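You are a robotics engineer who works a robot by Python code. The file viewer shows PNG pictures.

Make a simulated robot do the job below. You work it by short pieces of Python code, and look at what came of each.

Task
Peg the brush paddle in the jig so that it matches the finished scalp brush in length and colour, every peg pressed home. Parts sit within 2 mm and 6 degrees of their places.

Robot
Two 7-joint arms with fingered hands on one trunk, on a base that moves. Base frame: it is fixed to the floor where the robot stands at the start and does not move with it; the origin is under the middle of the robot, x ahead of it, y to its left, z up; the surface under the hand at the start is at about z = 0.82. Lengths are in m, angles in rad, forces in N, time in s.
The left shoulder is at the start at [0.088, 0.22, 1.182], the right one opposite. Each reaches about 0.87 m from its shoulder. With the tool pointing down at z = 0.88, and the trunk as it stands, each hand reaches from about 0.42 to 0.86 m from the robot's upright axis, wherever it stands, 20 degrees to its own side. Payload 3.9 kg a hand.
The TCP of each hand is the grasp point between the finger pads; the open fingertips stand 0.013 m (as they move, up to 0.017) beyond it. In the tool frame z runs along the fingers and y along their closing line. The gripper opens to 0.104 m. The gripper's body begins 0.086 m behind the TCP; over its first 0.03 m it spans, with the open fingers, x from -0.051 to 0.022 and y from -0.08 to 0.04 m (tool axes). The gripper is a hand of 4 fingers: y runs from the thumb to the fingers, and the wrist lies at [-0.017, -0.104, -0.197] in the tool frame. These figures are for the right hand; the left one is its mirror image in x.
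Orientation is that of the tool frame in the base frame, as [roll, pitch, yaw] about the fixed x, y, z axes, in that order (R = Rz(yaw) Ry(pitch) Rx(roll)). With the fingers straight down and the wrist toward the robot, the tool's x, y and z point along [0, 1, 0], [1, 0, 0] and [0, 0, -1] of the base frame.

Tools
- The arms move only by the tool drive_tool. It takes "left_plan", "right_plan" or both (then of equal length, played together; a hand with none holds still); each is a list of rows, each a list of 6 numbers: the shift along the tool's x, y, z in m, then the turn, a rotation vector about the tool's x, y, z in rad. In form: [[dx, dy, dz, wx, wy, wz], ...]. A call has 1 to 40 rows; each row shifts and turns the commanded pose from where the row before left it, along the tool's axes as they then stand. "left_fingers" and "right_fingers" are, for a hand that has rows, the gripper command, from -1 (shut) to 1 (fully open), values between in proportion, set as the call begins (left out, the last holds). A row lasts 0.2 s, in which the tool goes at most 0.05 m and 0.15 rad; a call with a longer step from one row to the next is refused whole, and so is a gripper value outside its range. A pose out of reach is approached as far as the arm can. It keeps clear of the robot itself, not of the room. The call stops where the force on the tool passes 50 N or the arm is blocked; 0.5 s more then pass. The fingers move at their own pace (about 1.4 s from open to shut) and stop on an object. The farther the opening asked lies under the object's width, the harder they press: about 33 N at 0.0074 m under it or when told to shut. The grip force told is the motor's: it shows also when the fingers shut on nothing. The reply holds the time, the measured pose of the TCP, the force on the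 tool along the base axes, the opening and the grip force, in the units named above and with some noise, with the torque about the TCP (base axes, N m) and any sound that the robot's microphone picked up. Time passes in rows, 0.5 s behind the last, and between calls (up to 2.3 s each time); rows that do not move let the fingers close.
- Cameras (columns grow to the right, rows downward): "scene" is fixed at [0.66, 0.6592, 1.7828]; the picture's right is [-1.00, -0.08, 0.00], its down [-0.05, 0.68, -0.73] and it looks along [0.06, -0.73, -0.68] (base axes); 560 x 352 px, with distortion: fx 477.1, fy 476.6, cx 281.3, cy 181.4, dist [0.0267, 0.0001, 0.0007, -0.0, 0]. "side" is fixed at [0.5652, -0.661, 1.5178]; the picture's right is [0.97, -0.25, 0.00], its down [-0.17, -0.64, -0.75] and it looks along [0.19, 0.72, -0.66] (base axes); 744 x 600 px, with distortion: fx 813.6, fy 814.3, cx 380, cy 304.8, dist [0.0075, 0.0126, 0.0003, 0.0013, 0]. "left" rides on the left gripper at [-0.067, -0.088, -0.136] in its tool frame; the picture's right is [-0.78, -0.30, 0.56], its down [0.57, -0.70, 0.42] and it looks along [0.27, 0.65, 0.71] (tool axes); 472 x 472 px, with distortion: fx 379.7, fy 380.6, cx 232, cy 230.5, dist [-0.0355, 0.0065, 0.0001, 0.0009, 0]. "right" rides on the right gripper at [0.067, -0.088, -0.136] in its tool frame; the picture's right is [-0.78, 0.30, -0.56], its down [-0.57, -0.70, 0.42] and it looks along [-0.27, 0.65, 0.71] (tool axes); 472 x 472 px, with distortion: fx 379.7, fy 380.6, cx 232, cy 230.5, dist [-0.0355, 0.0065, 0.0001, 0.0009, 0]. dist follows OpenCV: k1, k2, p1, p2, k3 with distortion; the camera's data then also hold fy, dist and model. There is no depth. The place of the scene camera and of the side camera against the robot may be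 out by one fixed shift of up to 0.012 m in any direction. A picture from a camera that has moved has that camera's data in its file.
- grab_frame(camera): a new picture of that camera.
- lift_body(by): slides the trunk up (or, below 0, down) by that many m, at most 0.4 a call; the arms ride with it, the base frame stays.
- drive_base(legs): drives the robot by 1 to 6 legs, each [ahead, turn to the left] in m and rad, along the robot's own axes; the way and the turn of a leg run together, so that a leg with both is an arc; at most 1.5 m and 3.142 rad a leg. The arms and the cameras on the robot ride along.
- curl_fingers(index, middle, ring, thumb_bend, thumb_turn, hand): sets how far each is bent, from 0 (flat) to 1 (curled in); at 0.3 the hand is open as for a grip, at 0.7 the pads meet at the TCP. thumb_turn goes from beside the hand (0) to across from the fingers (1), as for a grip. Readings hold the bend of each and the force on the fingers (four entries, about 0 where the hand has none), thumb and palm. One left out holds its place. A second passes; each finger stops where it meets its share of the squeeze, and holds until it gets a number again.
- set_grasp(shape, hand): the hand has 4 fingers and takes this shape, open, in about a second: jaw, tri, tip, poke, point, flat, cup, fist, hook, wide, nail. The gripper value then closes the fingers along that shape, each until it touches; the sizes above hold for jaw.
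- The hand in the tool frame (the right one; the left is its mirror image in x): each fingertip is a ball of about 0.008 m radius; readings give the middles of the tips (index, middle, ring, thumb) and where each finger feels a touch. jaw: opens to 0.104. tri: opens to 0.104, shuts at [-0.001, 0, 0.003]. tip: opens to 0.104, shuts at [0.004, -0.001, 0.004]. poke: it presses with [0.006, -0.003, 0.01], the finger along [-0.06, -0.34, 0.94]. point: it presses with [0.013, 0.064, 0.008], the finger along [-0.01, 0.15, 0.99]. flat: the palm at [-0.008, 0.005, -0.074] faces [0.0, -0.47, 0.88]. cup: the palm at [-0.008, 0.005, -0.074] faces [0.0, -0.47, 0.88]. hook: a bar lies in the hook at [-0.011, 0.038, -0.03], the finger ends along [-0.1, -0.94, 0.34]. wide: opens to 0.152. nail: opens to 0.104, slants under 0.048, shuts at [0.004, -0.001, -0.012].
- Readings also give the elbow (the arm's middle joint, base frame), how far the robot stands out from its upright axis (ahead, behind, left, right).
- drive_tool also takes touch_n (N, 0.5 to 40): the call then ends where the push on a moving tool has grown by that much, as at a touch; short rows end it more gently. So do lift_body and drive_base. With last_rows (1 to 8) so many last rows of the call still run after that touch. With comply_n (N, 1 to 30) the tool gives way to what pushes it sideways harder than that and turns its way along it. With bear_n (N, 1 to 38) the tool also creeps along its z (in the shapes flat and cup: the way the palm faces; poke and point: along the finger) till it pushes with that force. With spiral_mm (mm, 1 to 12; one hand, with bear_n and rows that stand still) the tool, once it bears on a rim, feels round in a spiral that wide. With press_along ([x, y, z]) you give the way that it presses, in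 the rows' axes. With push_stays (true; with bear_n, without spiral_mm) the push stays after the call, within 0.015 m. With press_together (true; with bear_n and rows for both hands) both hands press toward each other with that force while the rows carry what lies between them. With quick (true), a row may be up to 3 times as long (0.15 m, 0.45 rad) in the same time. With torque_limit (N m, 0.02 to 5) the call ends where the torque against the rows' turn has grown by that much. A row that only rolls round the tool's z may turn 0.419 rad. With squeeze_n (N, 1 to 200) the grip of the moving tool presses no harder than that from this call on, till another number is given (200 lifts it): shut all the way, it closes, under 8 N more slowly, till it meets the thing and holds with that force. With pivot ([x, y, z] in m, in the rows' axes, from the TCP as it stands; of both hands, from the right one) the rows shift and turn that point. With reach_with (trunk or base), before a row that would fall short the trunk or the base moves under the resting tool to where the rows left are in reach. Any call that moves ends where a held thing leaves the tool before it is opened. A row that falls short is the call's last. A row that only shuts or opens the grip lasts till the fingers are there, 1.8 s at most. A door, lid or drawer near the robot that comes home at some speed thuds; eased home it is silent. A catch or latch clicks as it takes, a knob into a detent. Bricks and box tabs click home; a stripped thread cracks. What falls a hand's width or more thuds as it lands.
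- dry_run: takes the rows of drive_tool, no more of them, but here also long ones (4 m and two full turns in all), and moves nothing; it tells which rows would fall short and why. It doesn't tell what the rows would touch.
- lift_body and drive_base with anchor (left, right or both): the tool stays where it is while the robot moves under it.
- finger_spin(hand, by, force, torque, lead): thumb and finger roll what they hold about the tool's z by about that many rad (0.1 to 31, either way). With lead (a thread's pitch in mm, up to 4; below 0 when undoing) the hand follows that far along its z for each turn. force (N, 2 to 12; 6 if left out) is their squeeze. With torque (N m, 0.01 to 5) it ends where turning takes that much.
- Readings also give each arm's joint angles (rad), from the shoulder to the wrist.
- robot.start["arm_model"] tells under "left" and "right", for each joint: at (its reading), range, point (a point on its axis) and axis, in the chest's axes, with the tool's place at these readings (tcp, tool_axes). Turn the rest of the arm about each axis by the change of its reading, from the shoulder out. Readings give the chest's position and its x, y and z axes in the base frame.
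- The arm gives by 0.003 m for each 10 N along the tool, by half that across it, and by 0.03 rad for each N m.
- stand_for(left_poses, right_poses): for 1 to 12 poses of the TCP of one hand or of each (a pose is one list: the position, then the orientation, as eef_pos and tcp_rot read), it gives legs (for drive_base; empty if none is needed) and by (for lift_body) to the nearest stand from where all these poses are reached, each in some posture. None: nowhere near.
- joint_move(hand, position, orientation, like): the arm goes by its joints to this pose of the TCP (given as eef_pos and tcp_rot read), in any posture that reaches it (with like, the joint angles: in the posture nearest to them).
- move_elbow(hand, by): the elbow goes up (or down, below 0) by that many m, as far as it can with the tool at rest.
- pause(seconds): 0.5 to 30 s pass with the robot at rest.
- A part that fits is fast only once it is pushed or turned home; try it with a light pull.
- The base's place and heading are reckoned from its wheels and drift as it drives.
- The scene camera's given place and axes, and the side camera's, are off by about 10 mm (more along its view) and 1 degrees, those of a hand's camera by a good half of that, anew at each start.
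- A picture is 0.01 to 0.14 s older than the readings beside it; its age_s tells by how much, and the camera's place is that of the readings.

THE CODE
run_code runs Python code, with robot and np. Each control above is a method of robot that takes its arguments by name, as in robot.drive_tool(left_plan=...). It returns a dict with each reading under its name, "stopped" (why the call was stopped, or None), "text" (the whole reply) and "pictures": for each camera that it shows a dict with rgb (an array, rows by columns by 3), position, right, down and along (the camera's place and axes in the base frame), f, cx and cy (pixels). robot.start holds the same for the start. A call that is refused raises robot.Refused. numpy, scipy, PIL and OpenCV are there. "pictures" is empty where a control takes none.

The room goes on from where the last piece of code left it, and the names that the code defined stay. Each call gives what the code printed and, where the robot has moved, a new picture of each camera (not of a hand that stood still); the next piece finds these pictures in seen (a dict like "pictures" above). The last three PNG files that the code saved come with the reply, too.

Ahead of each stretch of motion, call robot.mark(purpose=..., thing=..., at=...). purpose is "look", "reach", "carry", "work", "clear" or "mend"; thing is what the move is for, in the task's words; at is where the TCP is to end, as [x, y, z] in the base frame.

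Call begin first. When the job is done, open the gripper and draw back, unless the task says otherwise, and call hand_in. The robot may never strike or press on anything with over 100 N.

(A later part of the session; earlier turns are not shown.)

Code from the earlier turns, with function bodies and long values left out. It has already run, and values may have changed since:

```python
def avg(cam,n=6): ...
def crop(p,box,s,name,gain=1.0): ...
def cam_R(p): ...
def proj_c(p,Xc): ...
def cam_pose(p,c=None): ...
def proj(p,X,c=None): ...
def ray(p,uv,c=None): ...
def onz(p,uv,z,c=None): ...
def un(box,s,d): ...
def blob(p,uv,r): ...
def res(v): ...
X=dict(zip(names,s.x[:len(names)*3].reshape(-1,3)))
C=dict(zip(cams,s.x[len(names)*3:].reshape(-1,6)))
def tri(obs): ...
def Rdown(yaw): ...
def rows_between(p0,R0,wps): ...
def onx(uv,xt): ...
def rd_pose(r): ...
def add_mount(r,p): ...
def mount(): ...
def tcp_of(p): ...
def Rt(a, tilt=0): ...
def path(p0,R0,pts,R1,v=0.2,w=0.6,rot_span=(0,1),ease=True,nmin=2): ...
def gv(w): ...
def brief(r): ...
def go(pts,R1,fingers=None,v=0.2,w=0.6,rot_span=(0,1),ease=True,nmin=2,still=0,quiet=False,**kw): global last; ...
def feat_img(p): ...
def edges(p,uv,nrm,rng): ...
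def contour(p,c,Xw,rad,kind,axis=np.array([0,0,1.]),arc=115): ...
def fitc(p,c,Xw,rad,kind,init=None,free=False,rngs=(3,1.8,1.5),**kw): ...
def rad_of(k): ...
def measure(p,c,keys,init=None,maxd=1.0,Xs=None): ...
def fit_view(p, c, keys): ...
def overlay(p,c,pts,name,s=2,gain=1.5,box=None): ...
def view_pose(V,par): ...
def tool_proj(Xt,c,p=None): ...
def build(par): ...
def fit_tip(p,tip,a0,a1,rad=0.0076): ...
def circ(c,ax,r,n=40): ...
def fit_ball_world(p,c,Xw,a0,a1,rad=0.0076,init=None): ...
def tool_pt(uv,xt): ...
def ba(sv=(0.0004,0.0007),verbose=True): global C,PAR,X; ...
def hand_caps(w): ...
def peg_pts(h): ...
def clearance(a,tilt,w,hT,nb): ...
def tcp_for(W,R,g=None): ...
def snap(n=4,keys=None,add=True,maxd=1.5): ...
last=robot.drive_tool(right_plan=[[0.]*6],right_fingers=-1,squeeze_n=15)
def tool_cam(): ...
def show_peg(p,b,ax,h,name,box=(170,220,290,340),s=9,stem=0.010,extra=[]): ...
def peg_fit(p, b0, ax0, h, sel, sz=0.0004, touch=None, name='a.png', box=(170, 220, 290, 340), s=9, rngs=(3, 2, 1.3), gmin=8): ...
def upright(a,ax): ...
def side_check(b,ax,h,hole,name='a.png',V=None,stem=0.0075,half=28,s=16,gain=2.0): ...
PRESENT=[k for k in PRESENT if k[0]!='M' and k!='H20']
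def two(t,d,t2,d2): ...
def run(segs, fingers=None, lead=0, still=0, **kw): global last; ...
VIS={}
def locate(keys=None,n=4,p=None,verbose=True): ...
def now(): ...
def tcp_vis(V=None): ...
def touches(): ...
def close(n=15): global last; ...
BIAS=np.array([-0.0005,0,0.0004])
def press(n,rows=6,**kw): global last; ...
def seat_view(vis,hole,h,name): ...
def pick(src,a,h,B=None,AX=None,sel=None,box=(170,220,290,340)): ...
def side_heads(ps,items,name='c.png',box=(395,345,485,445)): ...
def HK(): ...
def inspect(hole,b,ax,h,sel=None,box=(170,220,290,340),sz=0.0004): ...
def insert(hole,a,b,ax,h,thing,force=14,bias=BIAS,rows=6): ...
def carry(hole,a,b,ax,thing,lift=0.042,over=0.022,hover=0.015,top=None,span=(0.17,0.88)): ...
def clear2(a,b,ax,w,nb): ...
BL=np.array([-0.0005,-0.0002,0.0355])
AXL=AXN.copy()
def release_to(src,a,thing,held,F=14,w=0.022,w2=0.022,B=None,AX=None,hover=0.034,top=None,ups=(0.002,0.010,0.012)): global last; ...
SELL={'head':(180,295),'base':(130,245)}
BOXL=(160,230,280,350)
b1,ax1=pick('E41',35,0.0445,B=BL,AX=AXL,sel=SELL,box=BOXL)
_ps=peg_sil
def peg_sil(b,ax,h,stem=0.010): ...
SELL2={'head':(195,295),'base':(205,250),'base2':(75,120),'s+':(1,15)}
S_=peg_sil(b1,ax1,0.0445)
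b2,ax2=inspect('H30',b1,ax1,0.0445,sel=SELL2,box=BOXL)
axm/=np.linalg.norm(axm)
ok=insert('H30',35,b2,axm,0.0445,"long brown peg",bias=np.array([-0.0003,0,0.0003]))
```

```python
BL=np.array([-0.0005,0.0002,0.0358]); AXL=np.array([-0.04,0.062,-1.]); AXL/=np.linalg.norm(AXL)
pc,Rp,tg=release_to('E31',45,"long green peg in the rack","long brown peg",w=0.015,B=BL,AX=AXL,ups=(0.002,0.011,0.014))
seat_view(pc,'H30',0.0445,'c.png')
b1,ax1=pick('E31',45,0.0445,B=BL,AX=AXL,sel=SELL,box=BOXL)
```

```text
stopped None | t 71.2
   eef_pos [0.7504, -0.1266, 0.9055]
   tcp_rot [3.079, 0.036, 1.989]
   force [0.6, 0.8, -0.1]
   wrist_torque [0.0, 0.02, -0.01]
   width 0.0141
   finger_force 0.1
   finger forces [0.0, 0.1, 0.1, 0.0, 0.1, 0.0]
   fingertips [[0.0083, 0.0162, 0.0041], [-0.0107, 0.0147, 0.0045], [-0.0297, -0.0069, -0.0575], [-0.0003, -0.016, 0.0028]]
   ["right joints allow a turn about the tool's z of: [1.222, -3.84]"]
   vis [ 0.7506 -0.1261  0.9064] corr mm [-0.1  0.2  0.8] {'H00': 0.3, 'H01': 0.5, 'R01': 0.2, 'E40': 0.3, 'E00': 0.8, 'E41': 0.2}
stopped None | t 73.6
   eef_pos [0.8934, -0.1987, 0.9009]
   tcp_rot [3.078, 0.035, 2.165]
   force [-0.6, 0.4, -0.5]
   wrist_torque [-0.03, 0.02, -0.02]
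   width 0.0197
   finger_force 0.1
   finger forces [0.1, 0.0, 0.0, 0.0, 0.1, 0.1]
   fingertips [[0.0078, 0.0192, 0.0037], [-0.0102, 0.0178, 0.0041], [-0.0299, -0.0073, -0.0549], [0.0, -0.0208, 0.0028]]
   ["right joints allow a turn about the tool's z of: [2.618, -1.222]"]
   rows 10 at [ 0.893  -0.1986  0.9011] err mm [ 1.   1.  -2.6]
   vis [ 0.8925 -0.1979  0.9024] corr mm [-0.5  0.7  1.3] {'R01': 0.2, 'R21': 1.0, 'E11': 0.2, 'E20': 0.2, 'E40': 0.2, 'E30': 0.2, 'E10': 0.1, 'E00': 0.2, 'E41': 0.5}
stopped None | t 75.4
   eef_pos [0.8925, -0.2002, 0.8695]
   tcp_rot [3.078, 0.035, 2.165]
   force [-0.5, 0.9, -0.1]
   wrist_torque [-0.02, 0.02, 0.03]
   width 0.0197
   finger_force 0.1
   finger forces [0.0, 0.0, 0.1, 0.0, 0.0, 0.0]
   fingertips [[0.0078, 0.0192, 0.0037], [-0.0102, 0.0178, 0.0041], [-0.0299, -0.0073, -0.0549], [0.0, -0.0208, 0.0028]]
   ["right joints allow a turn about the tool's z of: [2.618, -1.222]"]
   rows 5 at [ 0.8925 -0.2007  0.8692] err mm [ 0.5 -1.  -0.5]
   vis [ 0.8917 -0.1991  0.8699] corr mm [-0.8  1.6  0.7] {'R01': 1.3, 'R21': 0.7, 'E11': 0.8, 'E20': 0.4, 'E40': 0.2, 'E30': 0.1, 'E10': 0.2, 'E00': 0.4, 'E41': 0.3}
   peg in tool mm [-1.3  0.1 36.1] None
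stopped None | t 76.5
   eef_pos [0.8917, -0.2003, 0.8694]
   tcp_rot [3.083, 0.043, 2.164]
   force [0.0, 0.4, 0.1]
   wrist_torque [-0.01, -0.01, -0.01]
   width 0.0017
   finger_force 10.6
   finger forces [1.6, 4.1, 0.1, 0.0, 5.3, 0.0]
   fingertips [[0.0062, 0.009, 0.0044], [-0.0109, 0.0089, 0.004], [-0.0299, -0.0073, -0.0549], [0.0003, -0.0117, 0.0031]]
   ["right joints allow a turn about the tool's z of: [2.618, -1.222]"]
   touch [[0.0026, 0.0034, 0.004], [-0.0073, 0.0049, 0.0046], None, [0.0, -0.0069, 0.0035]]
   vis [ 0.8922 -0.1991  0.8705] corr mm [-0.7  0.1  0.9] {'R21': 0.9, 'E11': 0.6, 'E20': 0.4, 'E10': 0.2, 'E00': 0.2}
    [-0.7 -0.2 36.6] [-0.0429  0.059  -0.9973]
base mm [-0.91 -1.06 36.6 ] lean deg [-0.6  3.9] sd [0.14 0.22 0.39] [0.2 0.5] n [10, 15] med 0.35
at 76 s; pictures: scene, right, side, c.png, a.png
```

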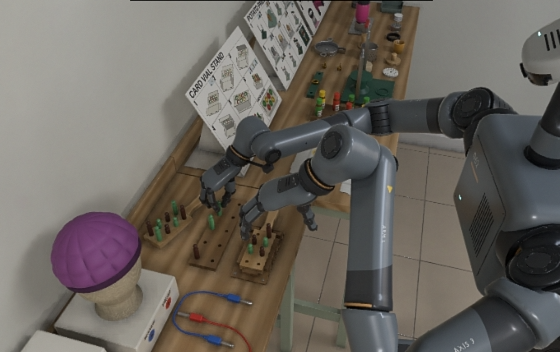

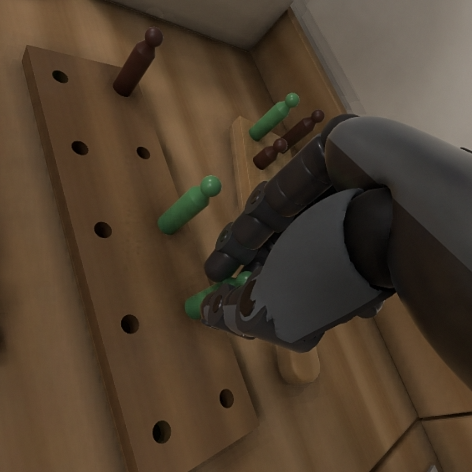

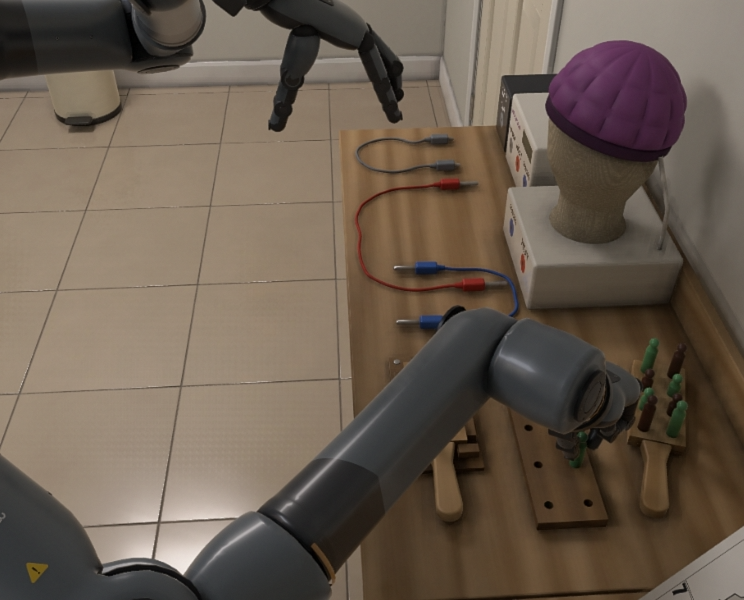

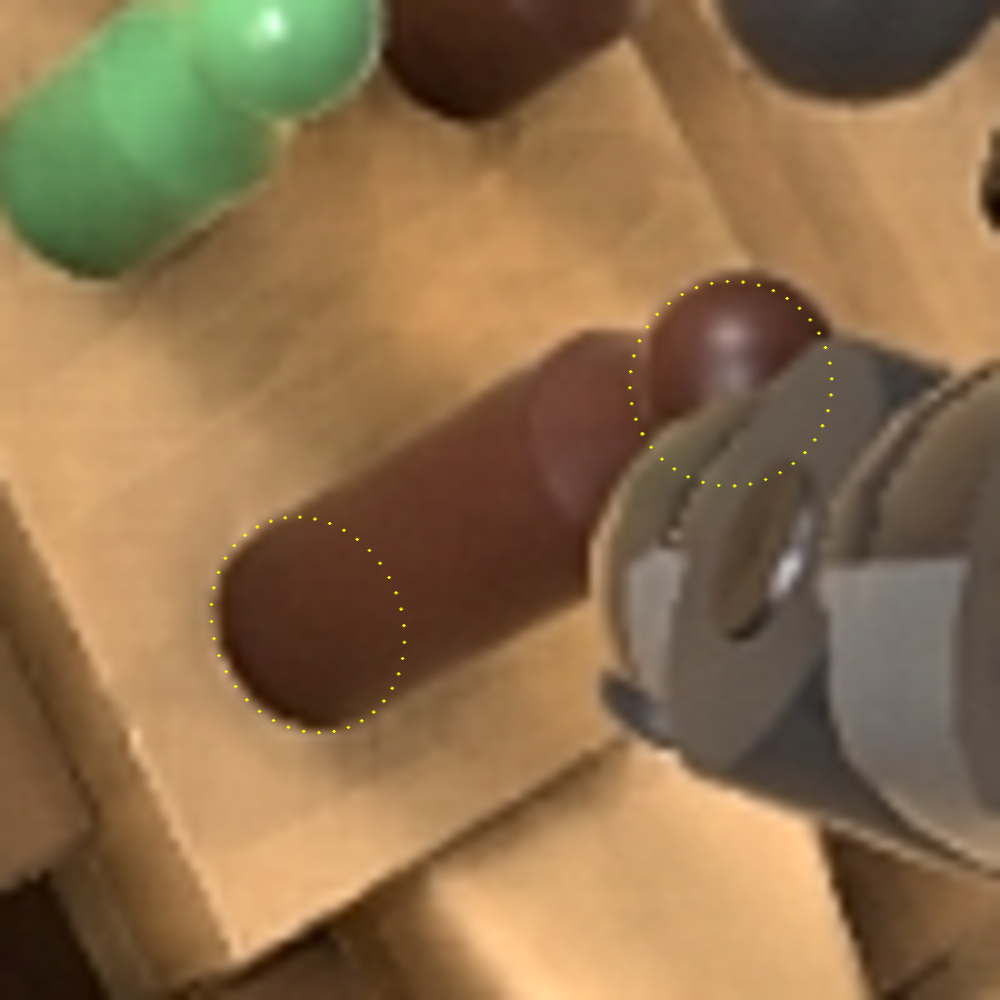

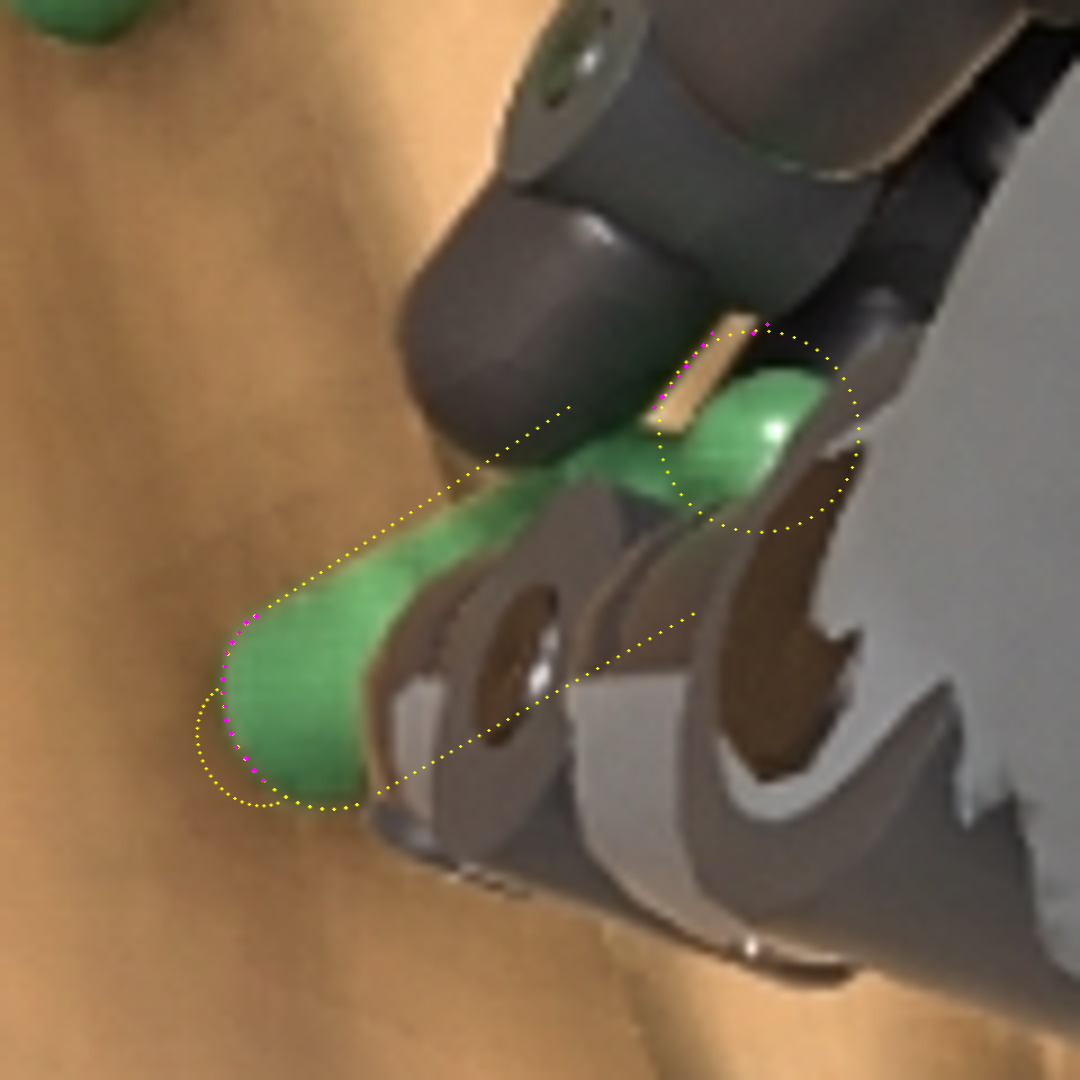

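```python
SELL={'head':(205,295),'base':(100,245),'s-':(1,15)}
axg=np.array([-0.04,0.025,-1.]); axg/=np.linalg.norm(axg)
b1,ax1=peg_fit(VIS['p'],np.array([-0.0008,-0.0006,0.0364]),axg,0.0445,SELL,touch=touches(),name='c.png',gmin=4,box=BOXL,rngs=(2,1.5,1.3))
axc=ax1+[0.005,0.012,0]; axc/=np.linalg.norm(axc)
carry('H31',46,b1,axc,"long green peg",lift=0.042,over=0.02,hover=0.016)
b2,ax2=inspect('H31',b1,axc,0.0445,sel=SELL2,box=BOXL)
```

```text
base mm [-0.9  -1.04 36.49] lean deg [-2.4  1.7] sd [0.13 0.2  0.39] [0.2 0.2] n [11, 20, 15] med 0.33
stopped None | t 78.9
   eef_pos [0.78, -0.131, 0.8939]
   tcp_rot [3.096, 0.036, 2.18]
   force [0.7, 0.6, 0.5]
   wrist_torque [0.01, -0.02, 0.01]
   width 0.0029
   finger_force 10.4
   finger forces [4.1, 8.7, 0.1, 0.0, 10.8, 0.1]
   fingertips [[0.0062, 0.009, 0.0044], [-0.0107, 0.0088, 0.0049], [-0.0298, -0.0042, -0.0644], [0.0003, -0.0111, 0.0029]]
   ["right joints allow a turn about the tool's z of: [1.396, -3.491]"]
   rows 11 at [ 0.7804 -0.1314  0.8938] err mm [ 0.6 -1.1 -1.5]
   vis [ 0.7806 -0.1316  0.894 ] corr mm [ 0.2 -0.3  0.3] {'H00': 0.3, 'H01': 0.5}
   vis [ 0.7803 -0.1318  0.8945] corr mm [-0.1 -0.4  0.8] {'H00': 0.1, 'H01': 0.4, 'R01': 0.3, 'E40': 0.7, 'E30': 0.4, 'E00': 0.6, 'E41': 0.1}
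base mm [ 0.68 -0.64 36.4 ] lean deg [-6.2  4.4] sd [0.16 0.22 0.36] [0.3 0.3] n [13, 1, 5, 15] med 0.27
base-hole mm [ 0.02  0.07 15.28] stem-hole [-0.48  0.37  7.81] lean deg [ 3.8 -2.3]
at 79 s; pictures: scene, right, side, b.png, a.png, raw_a.png
```

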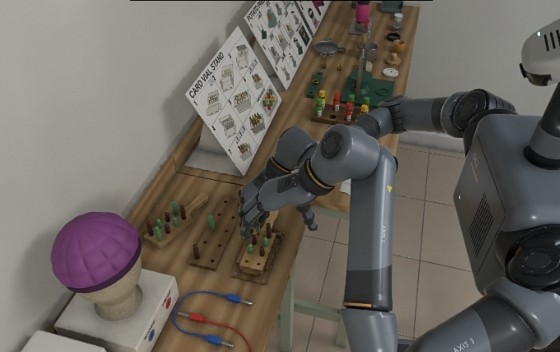

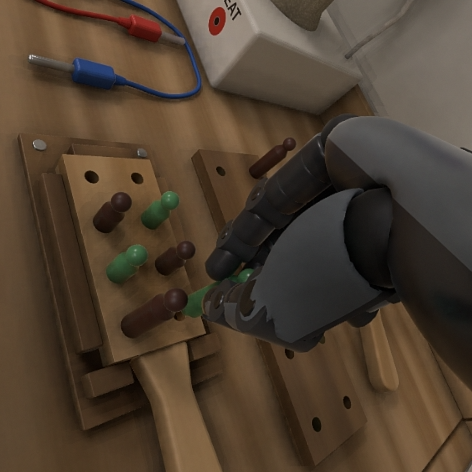

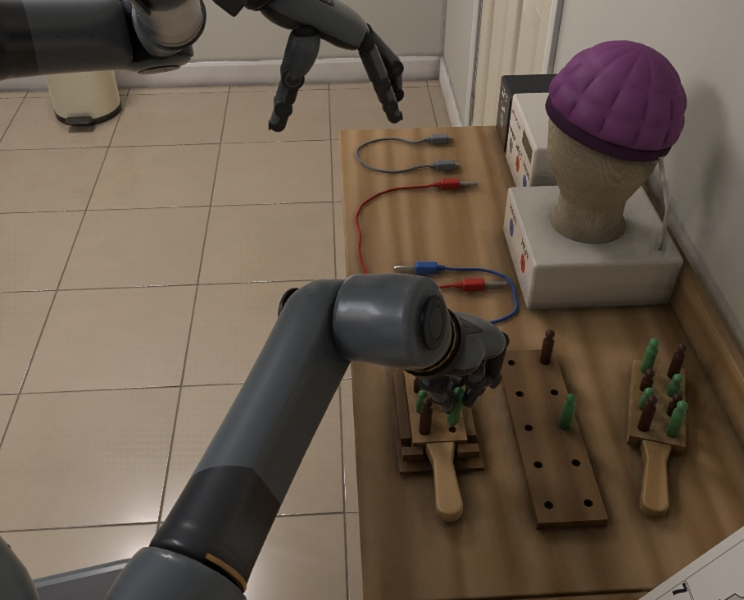

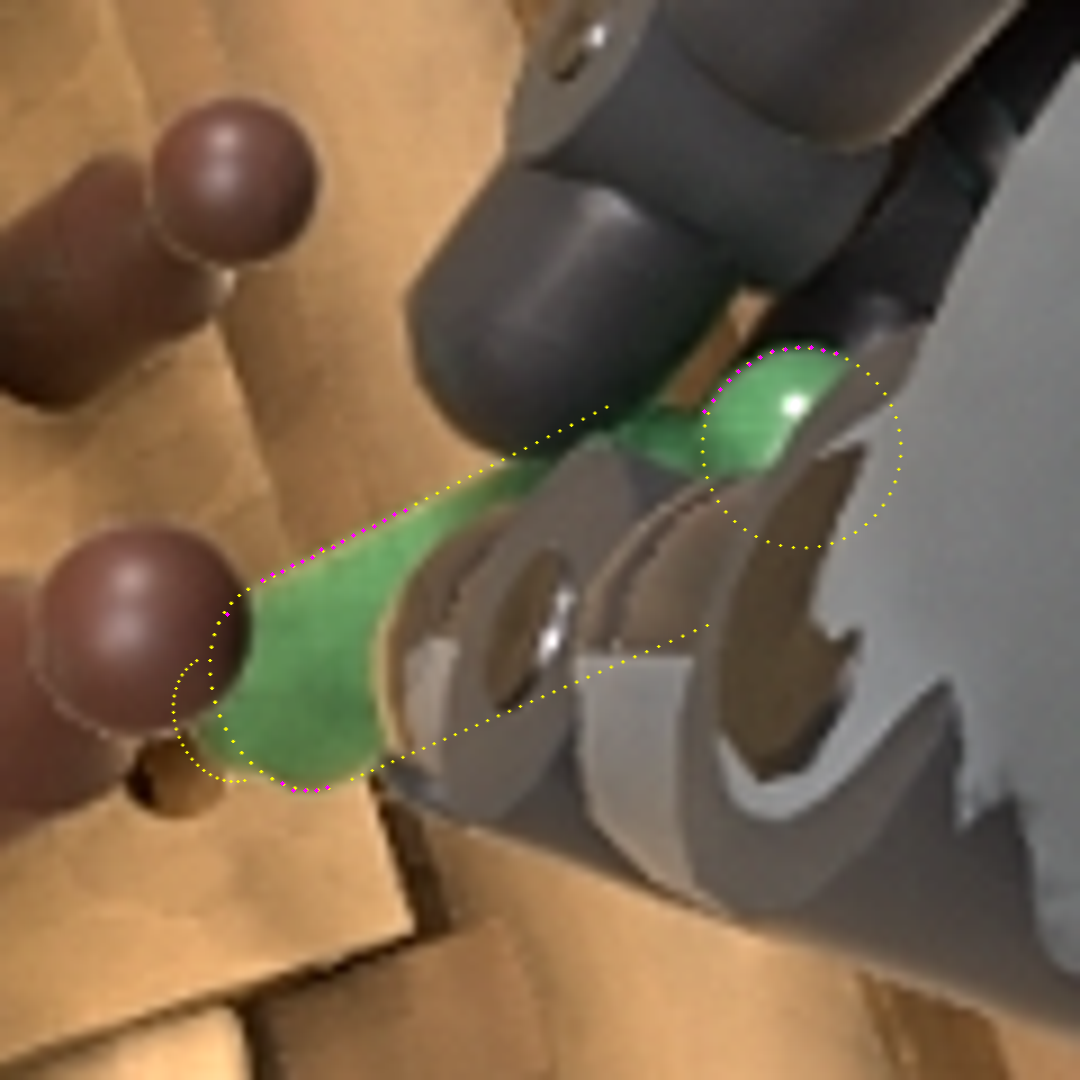

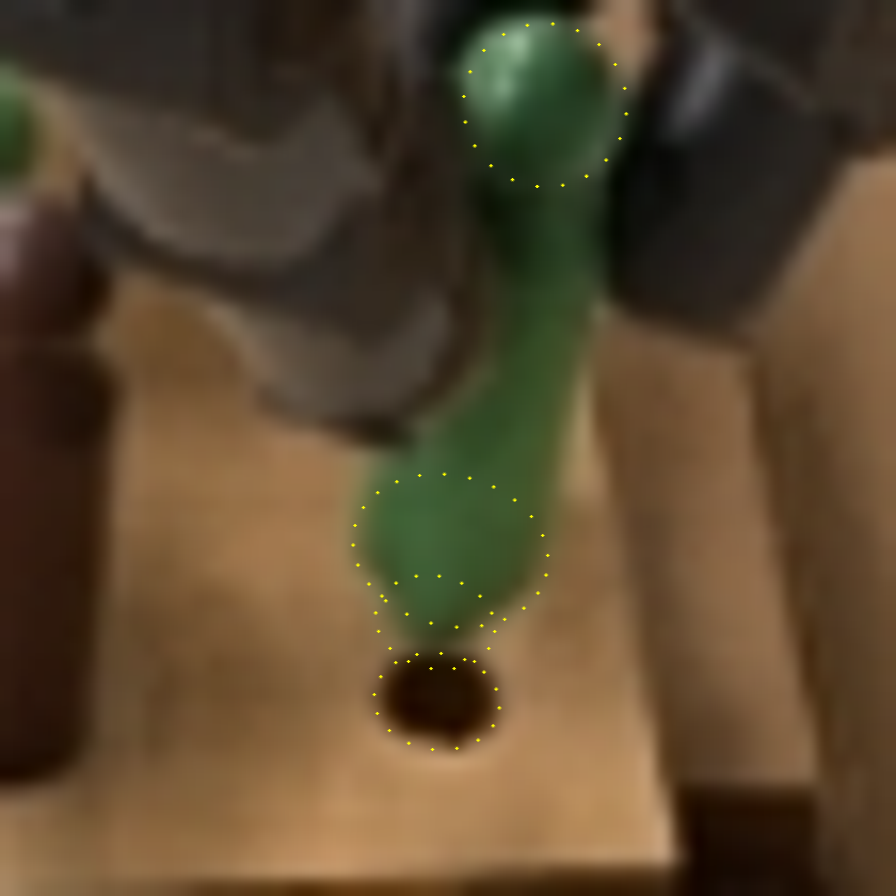

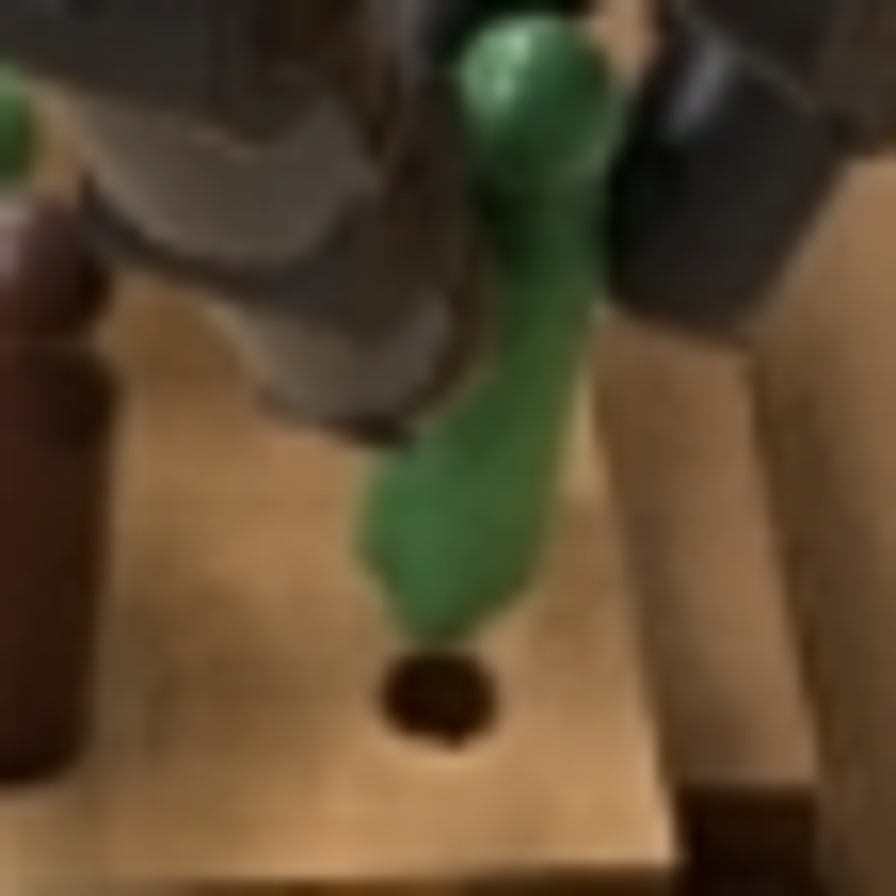

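```python
nb=[(0,-30,44.5),(-30,0,24.5),(-30,-30,24.5)]
for a in [42,46,50,54,58]: print(a,clear2(a,b2,ax2,5,nb),clear2(a,b2,ax2,15,nb))
```

```text
42 [ 2.1  4.  20.3] [ 2.1  1.3 22.3]
46 [ 3.6  4.2 19.5] [ 3.5  1.1 21.1]
50 [ 5.1  4.5 18.7] [ 4.9  1.  19.9]
54 [ 6.2  5.  18. ] [ 6.2  1.1 18.8]
58 [ 7.3  5.6 17.4] [ 7.6  1.4 17.8]
at 79 s; pictures: none, as the robot has not moved
```

```python
def insert(hole,a,b,ax,h,thing,force=14,bias=BIAS,rows=6,pre=None):
    q,Q=now(); Rq=upright(a,ax); tg=X[hole]-Rq@b-bias
    if hole in PRESENT: PRESENT.remove(hole)
    robot.mark(purpose="work",thing=thing,at=[float(v) for v in tg])
    if pre: segs=[([tg+[0,0,0.0115]],Rq,dict(v=0.03,w=0.35,ease=False)),([tg+[0,0,0.001]],Rq,dict(v=0.025,ease=False))]
    else: segs=[([tg+[0,0,0.011],tg+[0,0,0.008],tg+[0,0,0.001]],Rq,dict(v=0.03,rot_span=(0,0.3)))]
    run(segs,touch_n=3.5)
    locate(); q,Q=now(); d=q+Q@b+bias-X[hole]; print('   base over hole mm',np.round(d*1e3,1))
    if d[2]<0.0064 and np.hypot(*d[:2])<0.002:
        press(force,rows=rows); locate(); q,Q=now(); print('   after press base mm',np.round((q+Q@b+bias-X[hole])*1e3,1))
        return 'snap' in last['text']
    return None
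ok=insert('H31',50,b2,ax2,0.0445,"long green peg",bias=np.array([-0.0003,0,0.0003]),pre=True); print(ok)
crop(VIS['p'],(110,200,310,400),5,'a.png',2)
```

```text
stopped stopped in row 5 (right hand): the force on the tool changed by as much as was asked; the commanded pose now lies on the row's line, as far along as the tool got | t 80.6
   eef_pos [0.7784, -0.1298, 0.8847]
   tcp_rot [3.066, 0.104, 2.248]
   force [-0.1, -0.3, 0.6]
   wrist_torque [-0.03, 0.03, 0.01]
   width 0.0025
   finger_force 13.4
   finger forces [4.9, 10.8, 0.1, 0.1, 13.9, 0.0]
   fingertips [[0.008, 0.0074, 0.0024], [-0.0107, 0.0088, 0.0049], [-0.0298, -0.0042, -0.0644], [-0.0004, -0.01, 0.0029]]
   ["right joints allow a turn about the tool's z of: [1.92, -3.491]", "stopped in row 5 (right hand): the force on the tool changed by as much as was asked; the commanded pose now lies on the row's line, as far along as the tool got"]
   rows 5 at [ 0.778  -0.1295  0.8842] err mm [-0.1  1.2  4.4]
   vis [ 0.7789 -0.1299  0.8842] corr mm [ 0.9 -0.4  0.1] {'H01': 2.9, 'E40': 0.5, 'E30': 0.8, 'E00': 2.4, 'E41': 0.7, 'E31': 0.5}
   base over hole mm [0.7 0.9 5.5]
stopped None | t 82.1
   eef_pos [0.7792, -0.1283, 0.8778]
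   tcp_rot [3.059, 0.108, 2.248]
   force [-1.2, -1.2, 8.9]
   wrist_torque [-0.01, 0.01, 0.03]
   width 0.0013
   finger_force 14.9
   finger forces [5.9, 13.9, 0.0, 0.0, 17.7, 0.1]
   fingertips [[0.007, 0.007, 0.0039], [-0.0107, 0.0088, 0.0049], [-0.0298, -0.0042, -0.0644], [-0.0004, -0.01, 0.0029]]
   ["right joints allow a turn about the tool's z of: [2.094, -3.491]", 'heard: snap']
   touch [[0.0023, 0.0049, 0.0039], [-0.0081, 0.0054, 0.0036], None, [-0.0016, -0.004, 0.0034]]
   vis [ 0.7787 -0.1288  0.8776] corr mm [-0.3 -0.3  0.3] {'H00': 0.3, 'H01': 1.5, 'E40': 1.0, 'E30': 0.8, 'E00': 3.3, 'E41': 0.5, 'E31': 0.4}
   after press base mm [ 0.8  2.  -1.2]
True
at 82 s; pictures: scene, right, side, a.png
```

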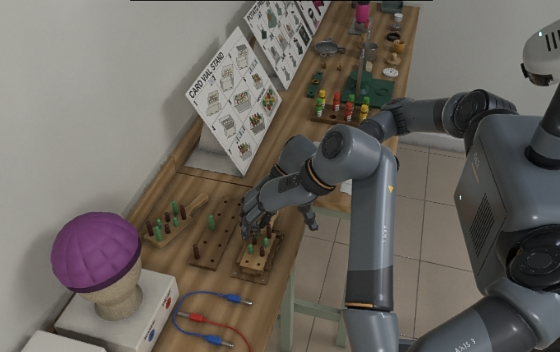

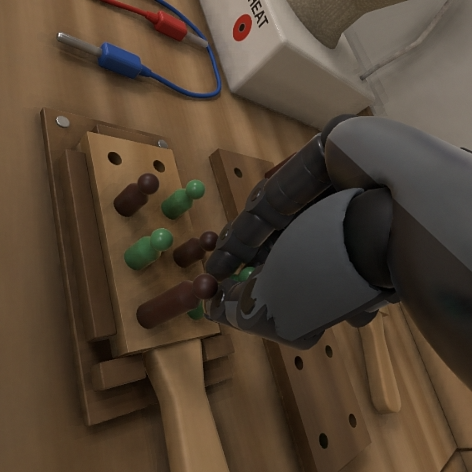

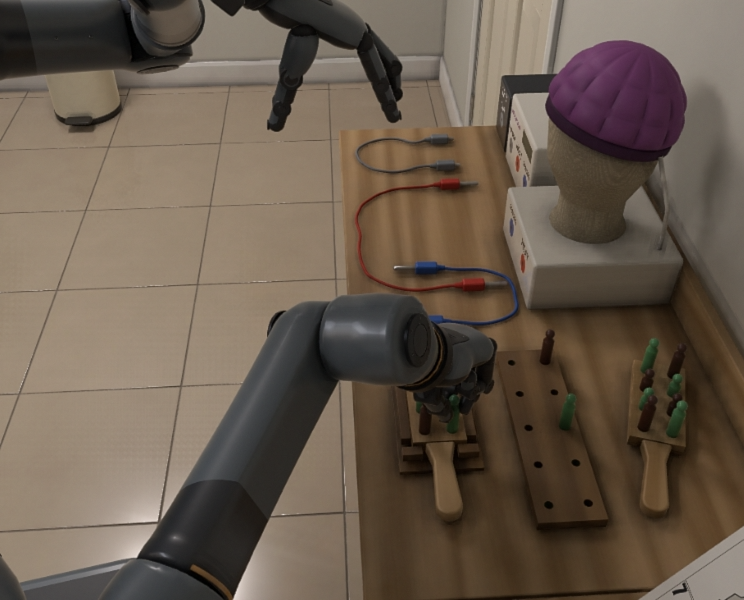

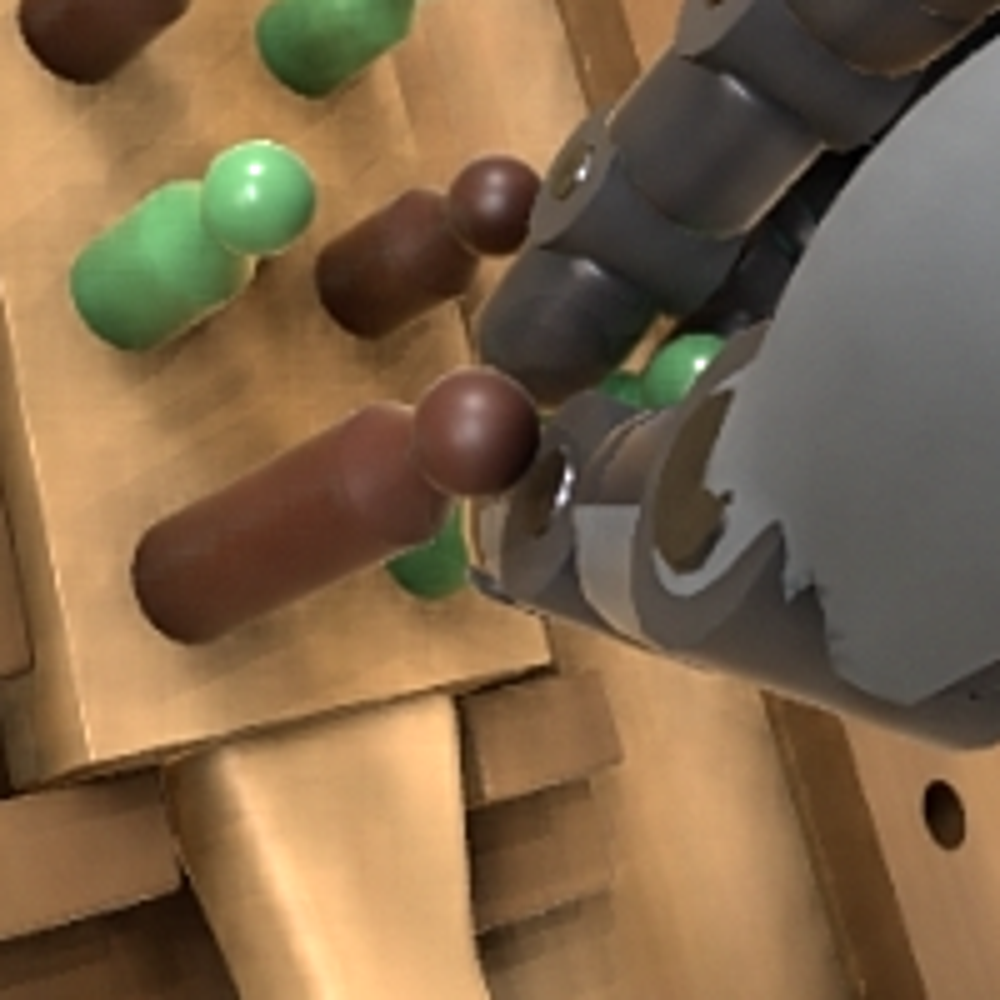

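```python
BL=np.array([-0.0006,0.0004,0.033]); AXL=np.array([-0.04,0.062,-1.]); AXL/=np.linalg.norm(AXL)
pc,Rp,tg=release_to('E21',47,"long green peg in the rack","long green peg",w=0.015,B=BL,AX=AXL,ups=(0.002,0.011,0.014),hover=0.037)
seat_view(pc,'H31',0.0445,'c.png')
b1,ax1=pick('E21',47,0.0445,B=BL,AX=AXL,sel=SELL,box=BOXL)
ps=avg('side',8)
```

```text
stopped None | t 83.4
   eef_pos [0.7772, -0.1305, 0.9081]
   tcp_rot [3.064, 0.105, 2.248]
   force [-0.6, 0.8, -0.2]
   wrist_torque [-0.03, 0.03, 0.01]
   width 0.0152
   finger_force 0.1
   finger forces [0.0, 0.0, 0.0, 0.1, 0.1, 0.0]
   fingertips [[0.0084, 0.0161, 0.0036], [-0.0113, 0.0163, 0.0044], [-0.0299, -0.0069, -0.0567], [0.0001, -0.0165, 0.0028]]
   ["right joints allow a turn about the tool's z of: [1.571, -3.491]"]
   vis [ 0.7782 -0.13    0.9076] corr mm [ 1.   0.2 -0.4] {'H00': 1.0, 'H01': 1.3, 'E40': 0.4, 'E30': 0.7, 'E00': 1.8, 'E41': 0.2}
stopped None | t 85.2
   eef_pos [0.9027, -0.1513, 0.9041]
   tcp_rot [3.072, 0.044, 2.198]
   force [-0.3, -0.5, -0.6]
   wrist_torque [0.03, -0.01, -0.02]
   width 0.0205
   finger_force 0.0
   finger forces [0.1, 0.0, 0.0, 0.0, 0.0, 0.1]
   fingertips [[0.0083, 0.0182, 0.0039], [-0.0114, 0.0186, 0.0037], [-0.0307, -0.0071, -0.0539], [0.0005, -0.0206, 0.0032]]
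   ["right joints allow a turn about the tool's z of: [2.443, -1.222]"]
   rows 8 at [ 0.9016 -0.151   0.9038] err mm [ 0.1 -0.2 -0.1]
   vis [ 0.901  -0.1503  0.9045] corr mm [-0.5  0.6  0.7] {'R01': 0.3, 'E11': 0.5, 'E20': 0.1, 'E30': 0.2, 'E10': 0.1, 'E00': 0.2, 'E31': 0.3}
stopped None | t 87.1
   eef_pos [0.902, -0.1515, 0.8668]
   tcp_rot [3.081, 0.038, 2.197]
   force [0.2, -0.4, 0.1]
   wrist_torque [-0.04, 0.01, 0.02]
   width 0.0205
   finger_force 0.0
   finger forces [0.0, 0.0, 0.0, 0.1, 0.1, 0.0]
   fingertips [[0.0083, 0.0182, 0.0039], [-0.0114, 0.0186, 0.0037], [-0.0307, -0.0071, -0.0539], [0.0005, -0.0206, 0.0032]]
   ["right joints allow a turn about the tool's z of: [2.443, -1.047]"]
   rows 5 at [ 0.9023 -0.1511  0.8668] err mm [ 0.7 -0.3 -0.1]
   vis [ 0.9009 -0.1502  0.8675] corr mm [-1.3  0.9  0.7] {'R01': 0.5, 'E11': 0.5, 'E20': 0.1, 'E10': 0.3, 'E00': 0.2, 'E31': 0.2}
   peg in tool mm [-1.5  0.5 33.7] None
stopped None | t 88.6
   eef_pos [0.9021, -0.1514, 0.8667]
   tcp_rot [3.081, 0.038, 2.197]
   force [0.1, -0.1, 0.7]
   wrist_torque [-0.02, -0.01, 0.01]
   width 0.0042
   finger_force 10.4
   finger forces [3.4, 6.2, 0.0, 0.1, 9.5, 0.0]
   fingertips [[0.0063, 0.0083, 0.004], [-0.0111, 0.0099, 0.0034], [-0.03, -0.0069, -0.059], [0.0006, -0.0109, 0.0027]]
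   ["right joints allow a turn about the tool's z of: [2.443, -1.047]"]
   touch [[0.0027, 0.0043, 0.0035], [-0.0075, 0.0042, 0.0042], None, [-0.0006, -0.0053, 0.0033]]
   vis [ 0.9011 -0.1501  0.8674] corr mm [-1.3  0.9  0.7] {'R01': 0.5, 'E11': 0.3, 'E20': 0.1, 'E10': 0.1, 'E00': 0.1, 'E31': 0.2}
    [-1.5  0.4 33.6] [-0.0382  0.0599 -0.9975]
base mm [-1.39 -0.07 33.47] lean deg [-2.6  2.8] sd [0.13 0.21 0.39] [0.2 0.2] n [12, 20, 15] med 0.28
at 89 s; pictures: scene, right, side, c.png, a.png
```

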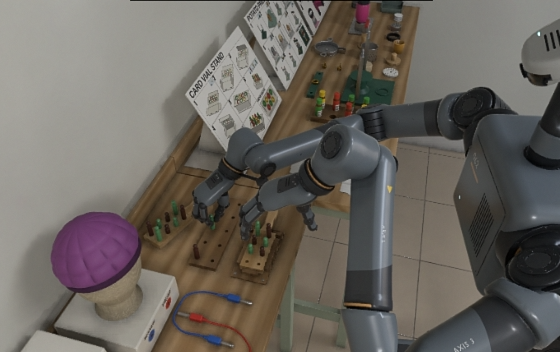

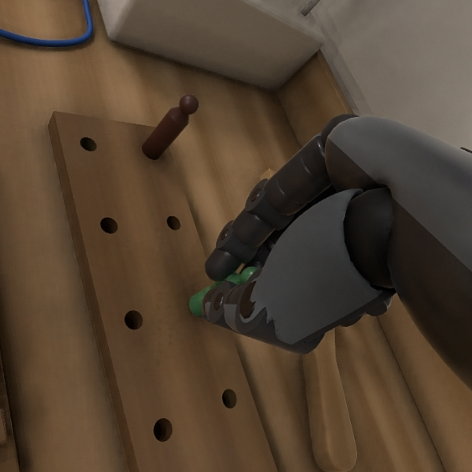

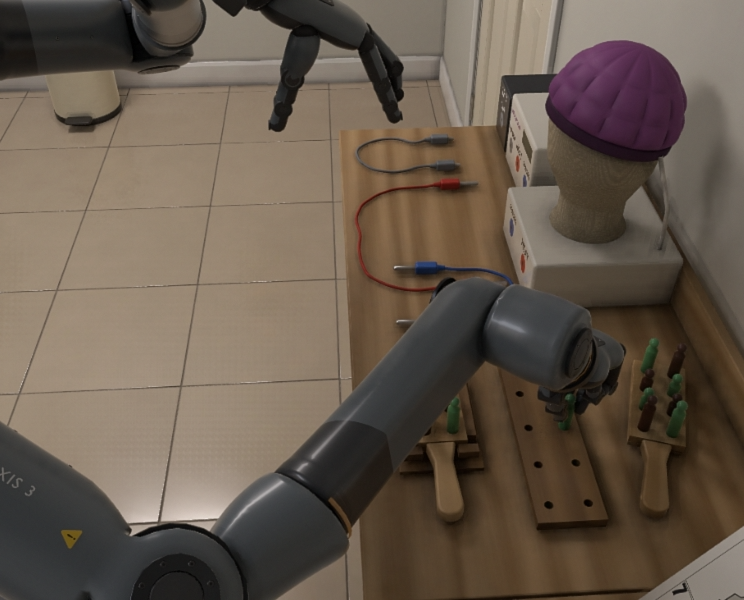

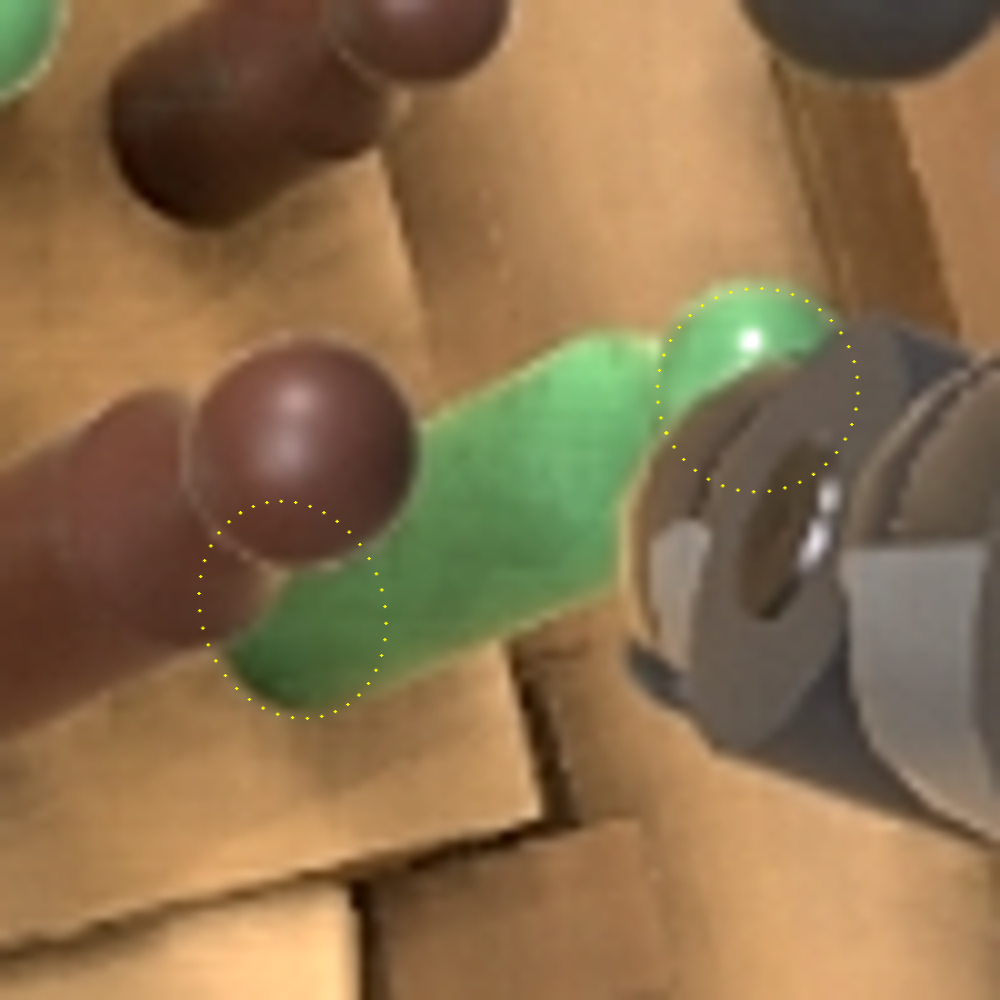

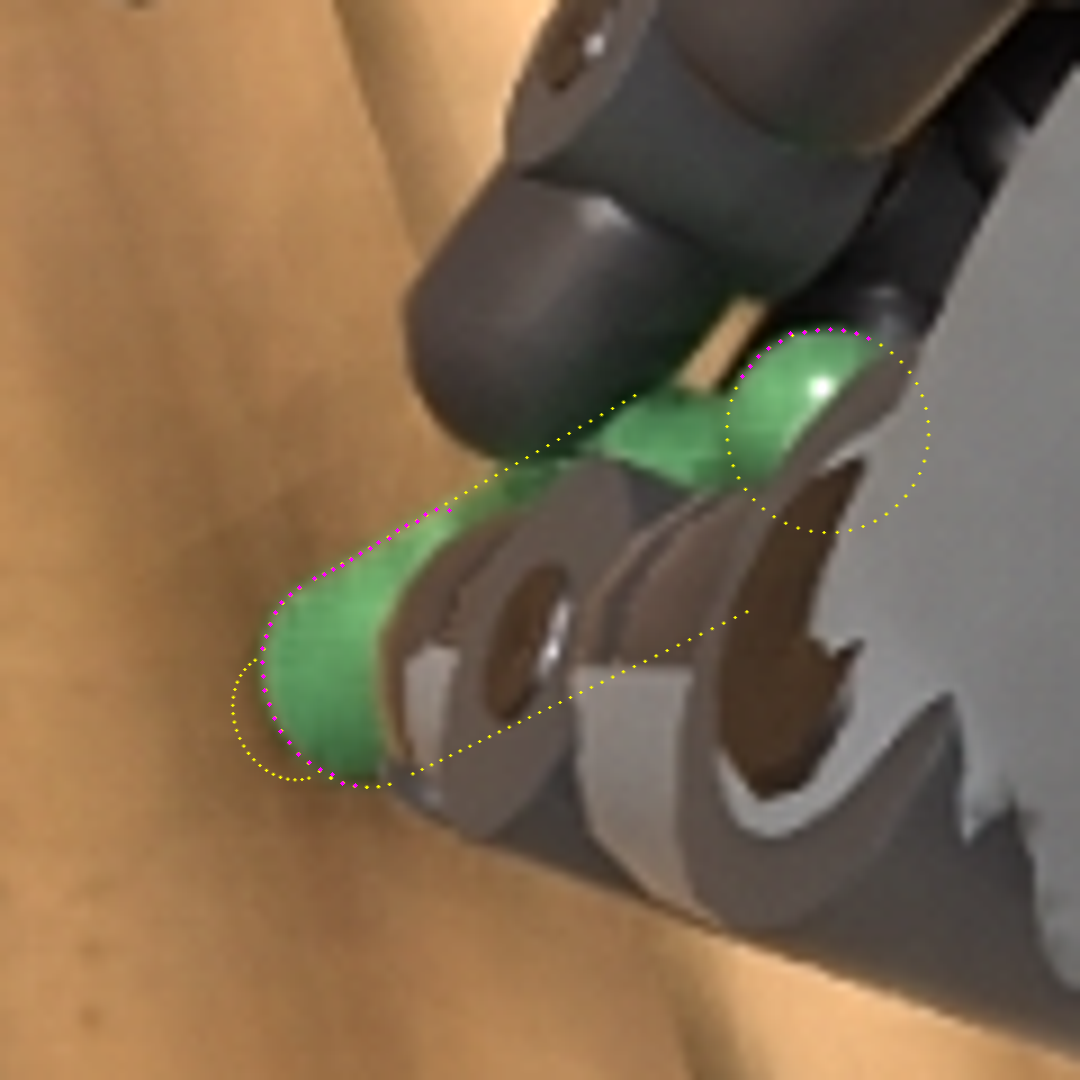

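```python
axc=ax1+[-0.005,0.008,0]; axc/=np.linalg.norm(axc)
q,Q=now(); Rq=upright(47,axc); tg=X['H00']+[0,0,0.016]-Rq@b1
robot.mark(purpose="carry",thing="long green peg",at=[float(v) for v in tg-[0,0,0.016]])
top=0.924
run([([q+[0,0,0.022],np.r_[q[:2],top-0.008],[0.825,-0.05,top],np.r_[tg[:2],top],tg+[0,0,0.010],tg],Rq,dict(v=0.16,w=0.7,rot_span=(0.17,0.88)))],still=1)
b2,ax2=inspect('H00',b1,axc,0.0445,sel=SELL2,box=BOXL)
```

```text
stopped None | t 91.4
   eef_pos [0.7656, -0.0371, 0.8896]
   tcp_rot [3.086, 0.057, 2.203]
   force [-0.1, 0.0, 0.9]
   wrist_torque [0.0, 0.02, 0.01]
   width 0.0012
   finger_force 11.0
   finger forces [4.2, 8.0, 0.0, 0.1, 10.8, 0.1]
   fingertips [[0.0073, 0.0068, 0.0042], [-0.0111, 0.0099, 0.0034], [-0.0301, -0.0049, -0.0643], [-0.0002, -0.0104, 0.0033]]
   ["right joints allow a turn about the tool's z of: [1.396, -2.618]"]
   rows 13 at [ 0.7657 -0.0369  0.8896] err mm [-0.2 -0.4 -2.6]
   vis [ 0.7665 -0.0375  0.8901] corr mm [ 0.8 -0.6  0.5] {'H00': 0.2}
   vis [ 0.7663 -0.0376  0.8903] corr mm [ 0.6 -0.6  0.8] {'H00': 0.6, 'E20': 0.7, 'E31': 0.3, 'E21': 0.3}
base mm [-1.94 -0.57 33.5 ] lean deg [-1.7  3. ] sd [0.14 0.21 0.36] [0.2 0.3] n [14, 4, 5, 15] med 0.25
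base-hole mm [ 0.36 -1.91 14.13] stem-hole [ 0.49 -2.05  6.63] lean deg [-1.   1.1]
at 91 s; pictures: scene, right, side, b.png, a.png, raw_a.png
```

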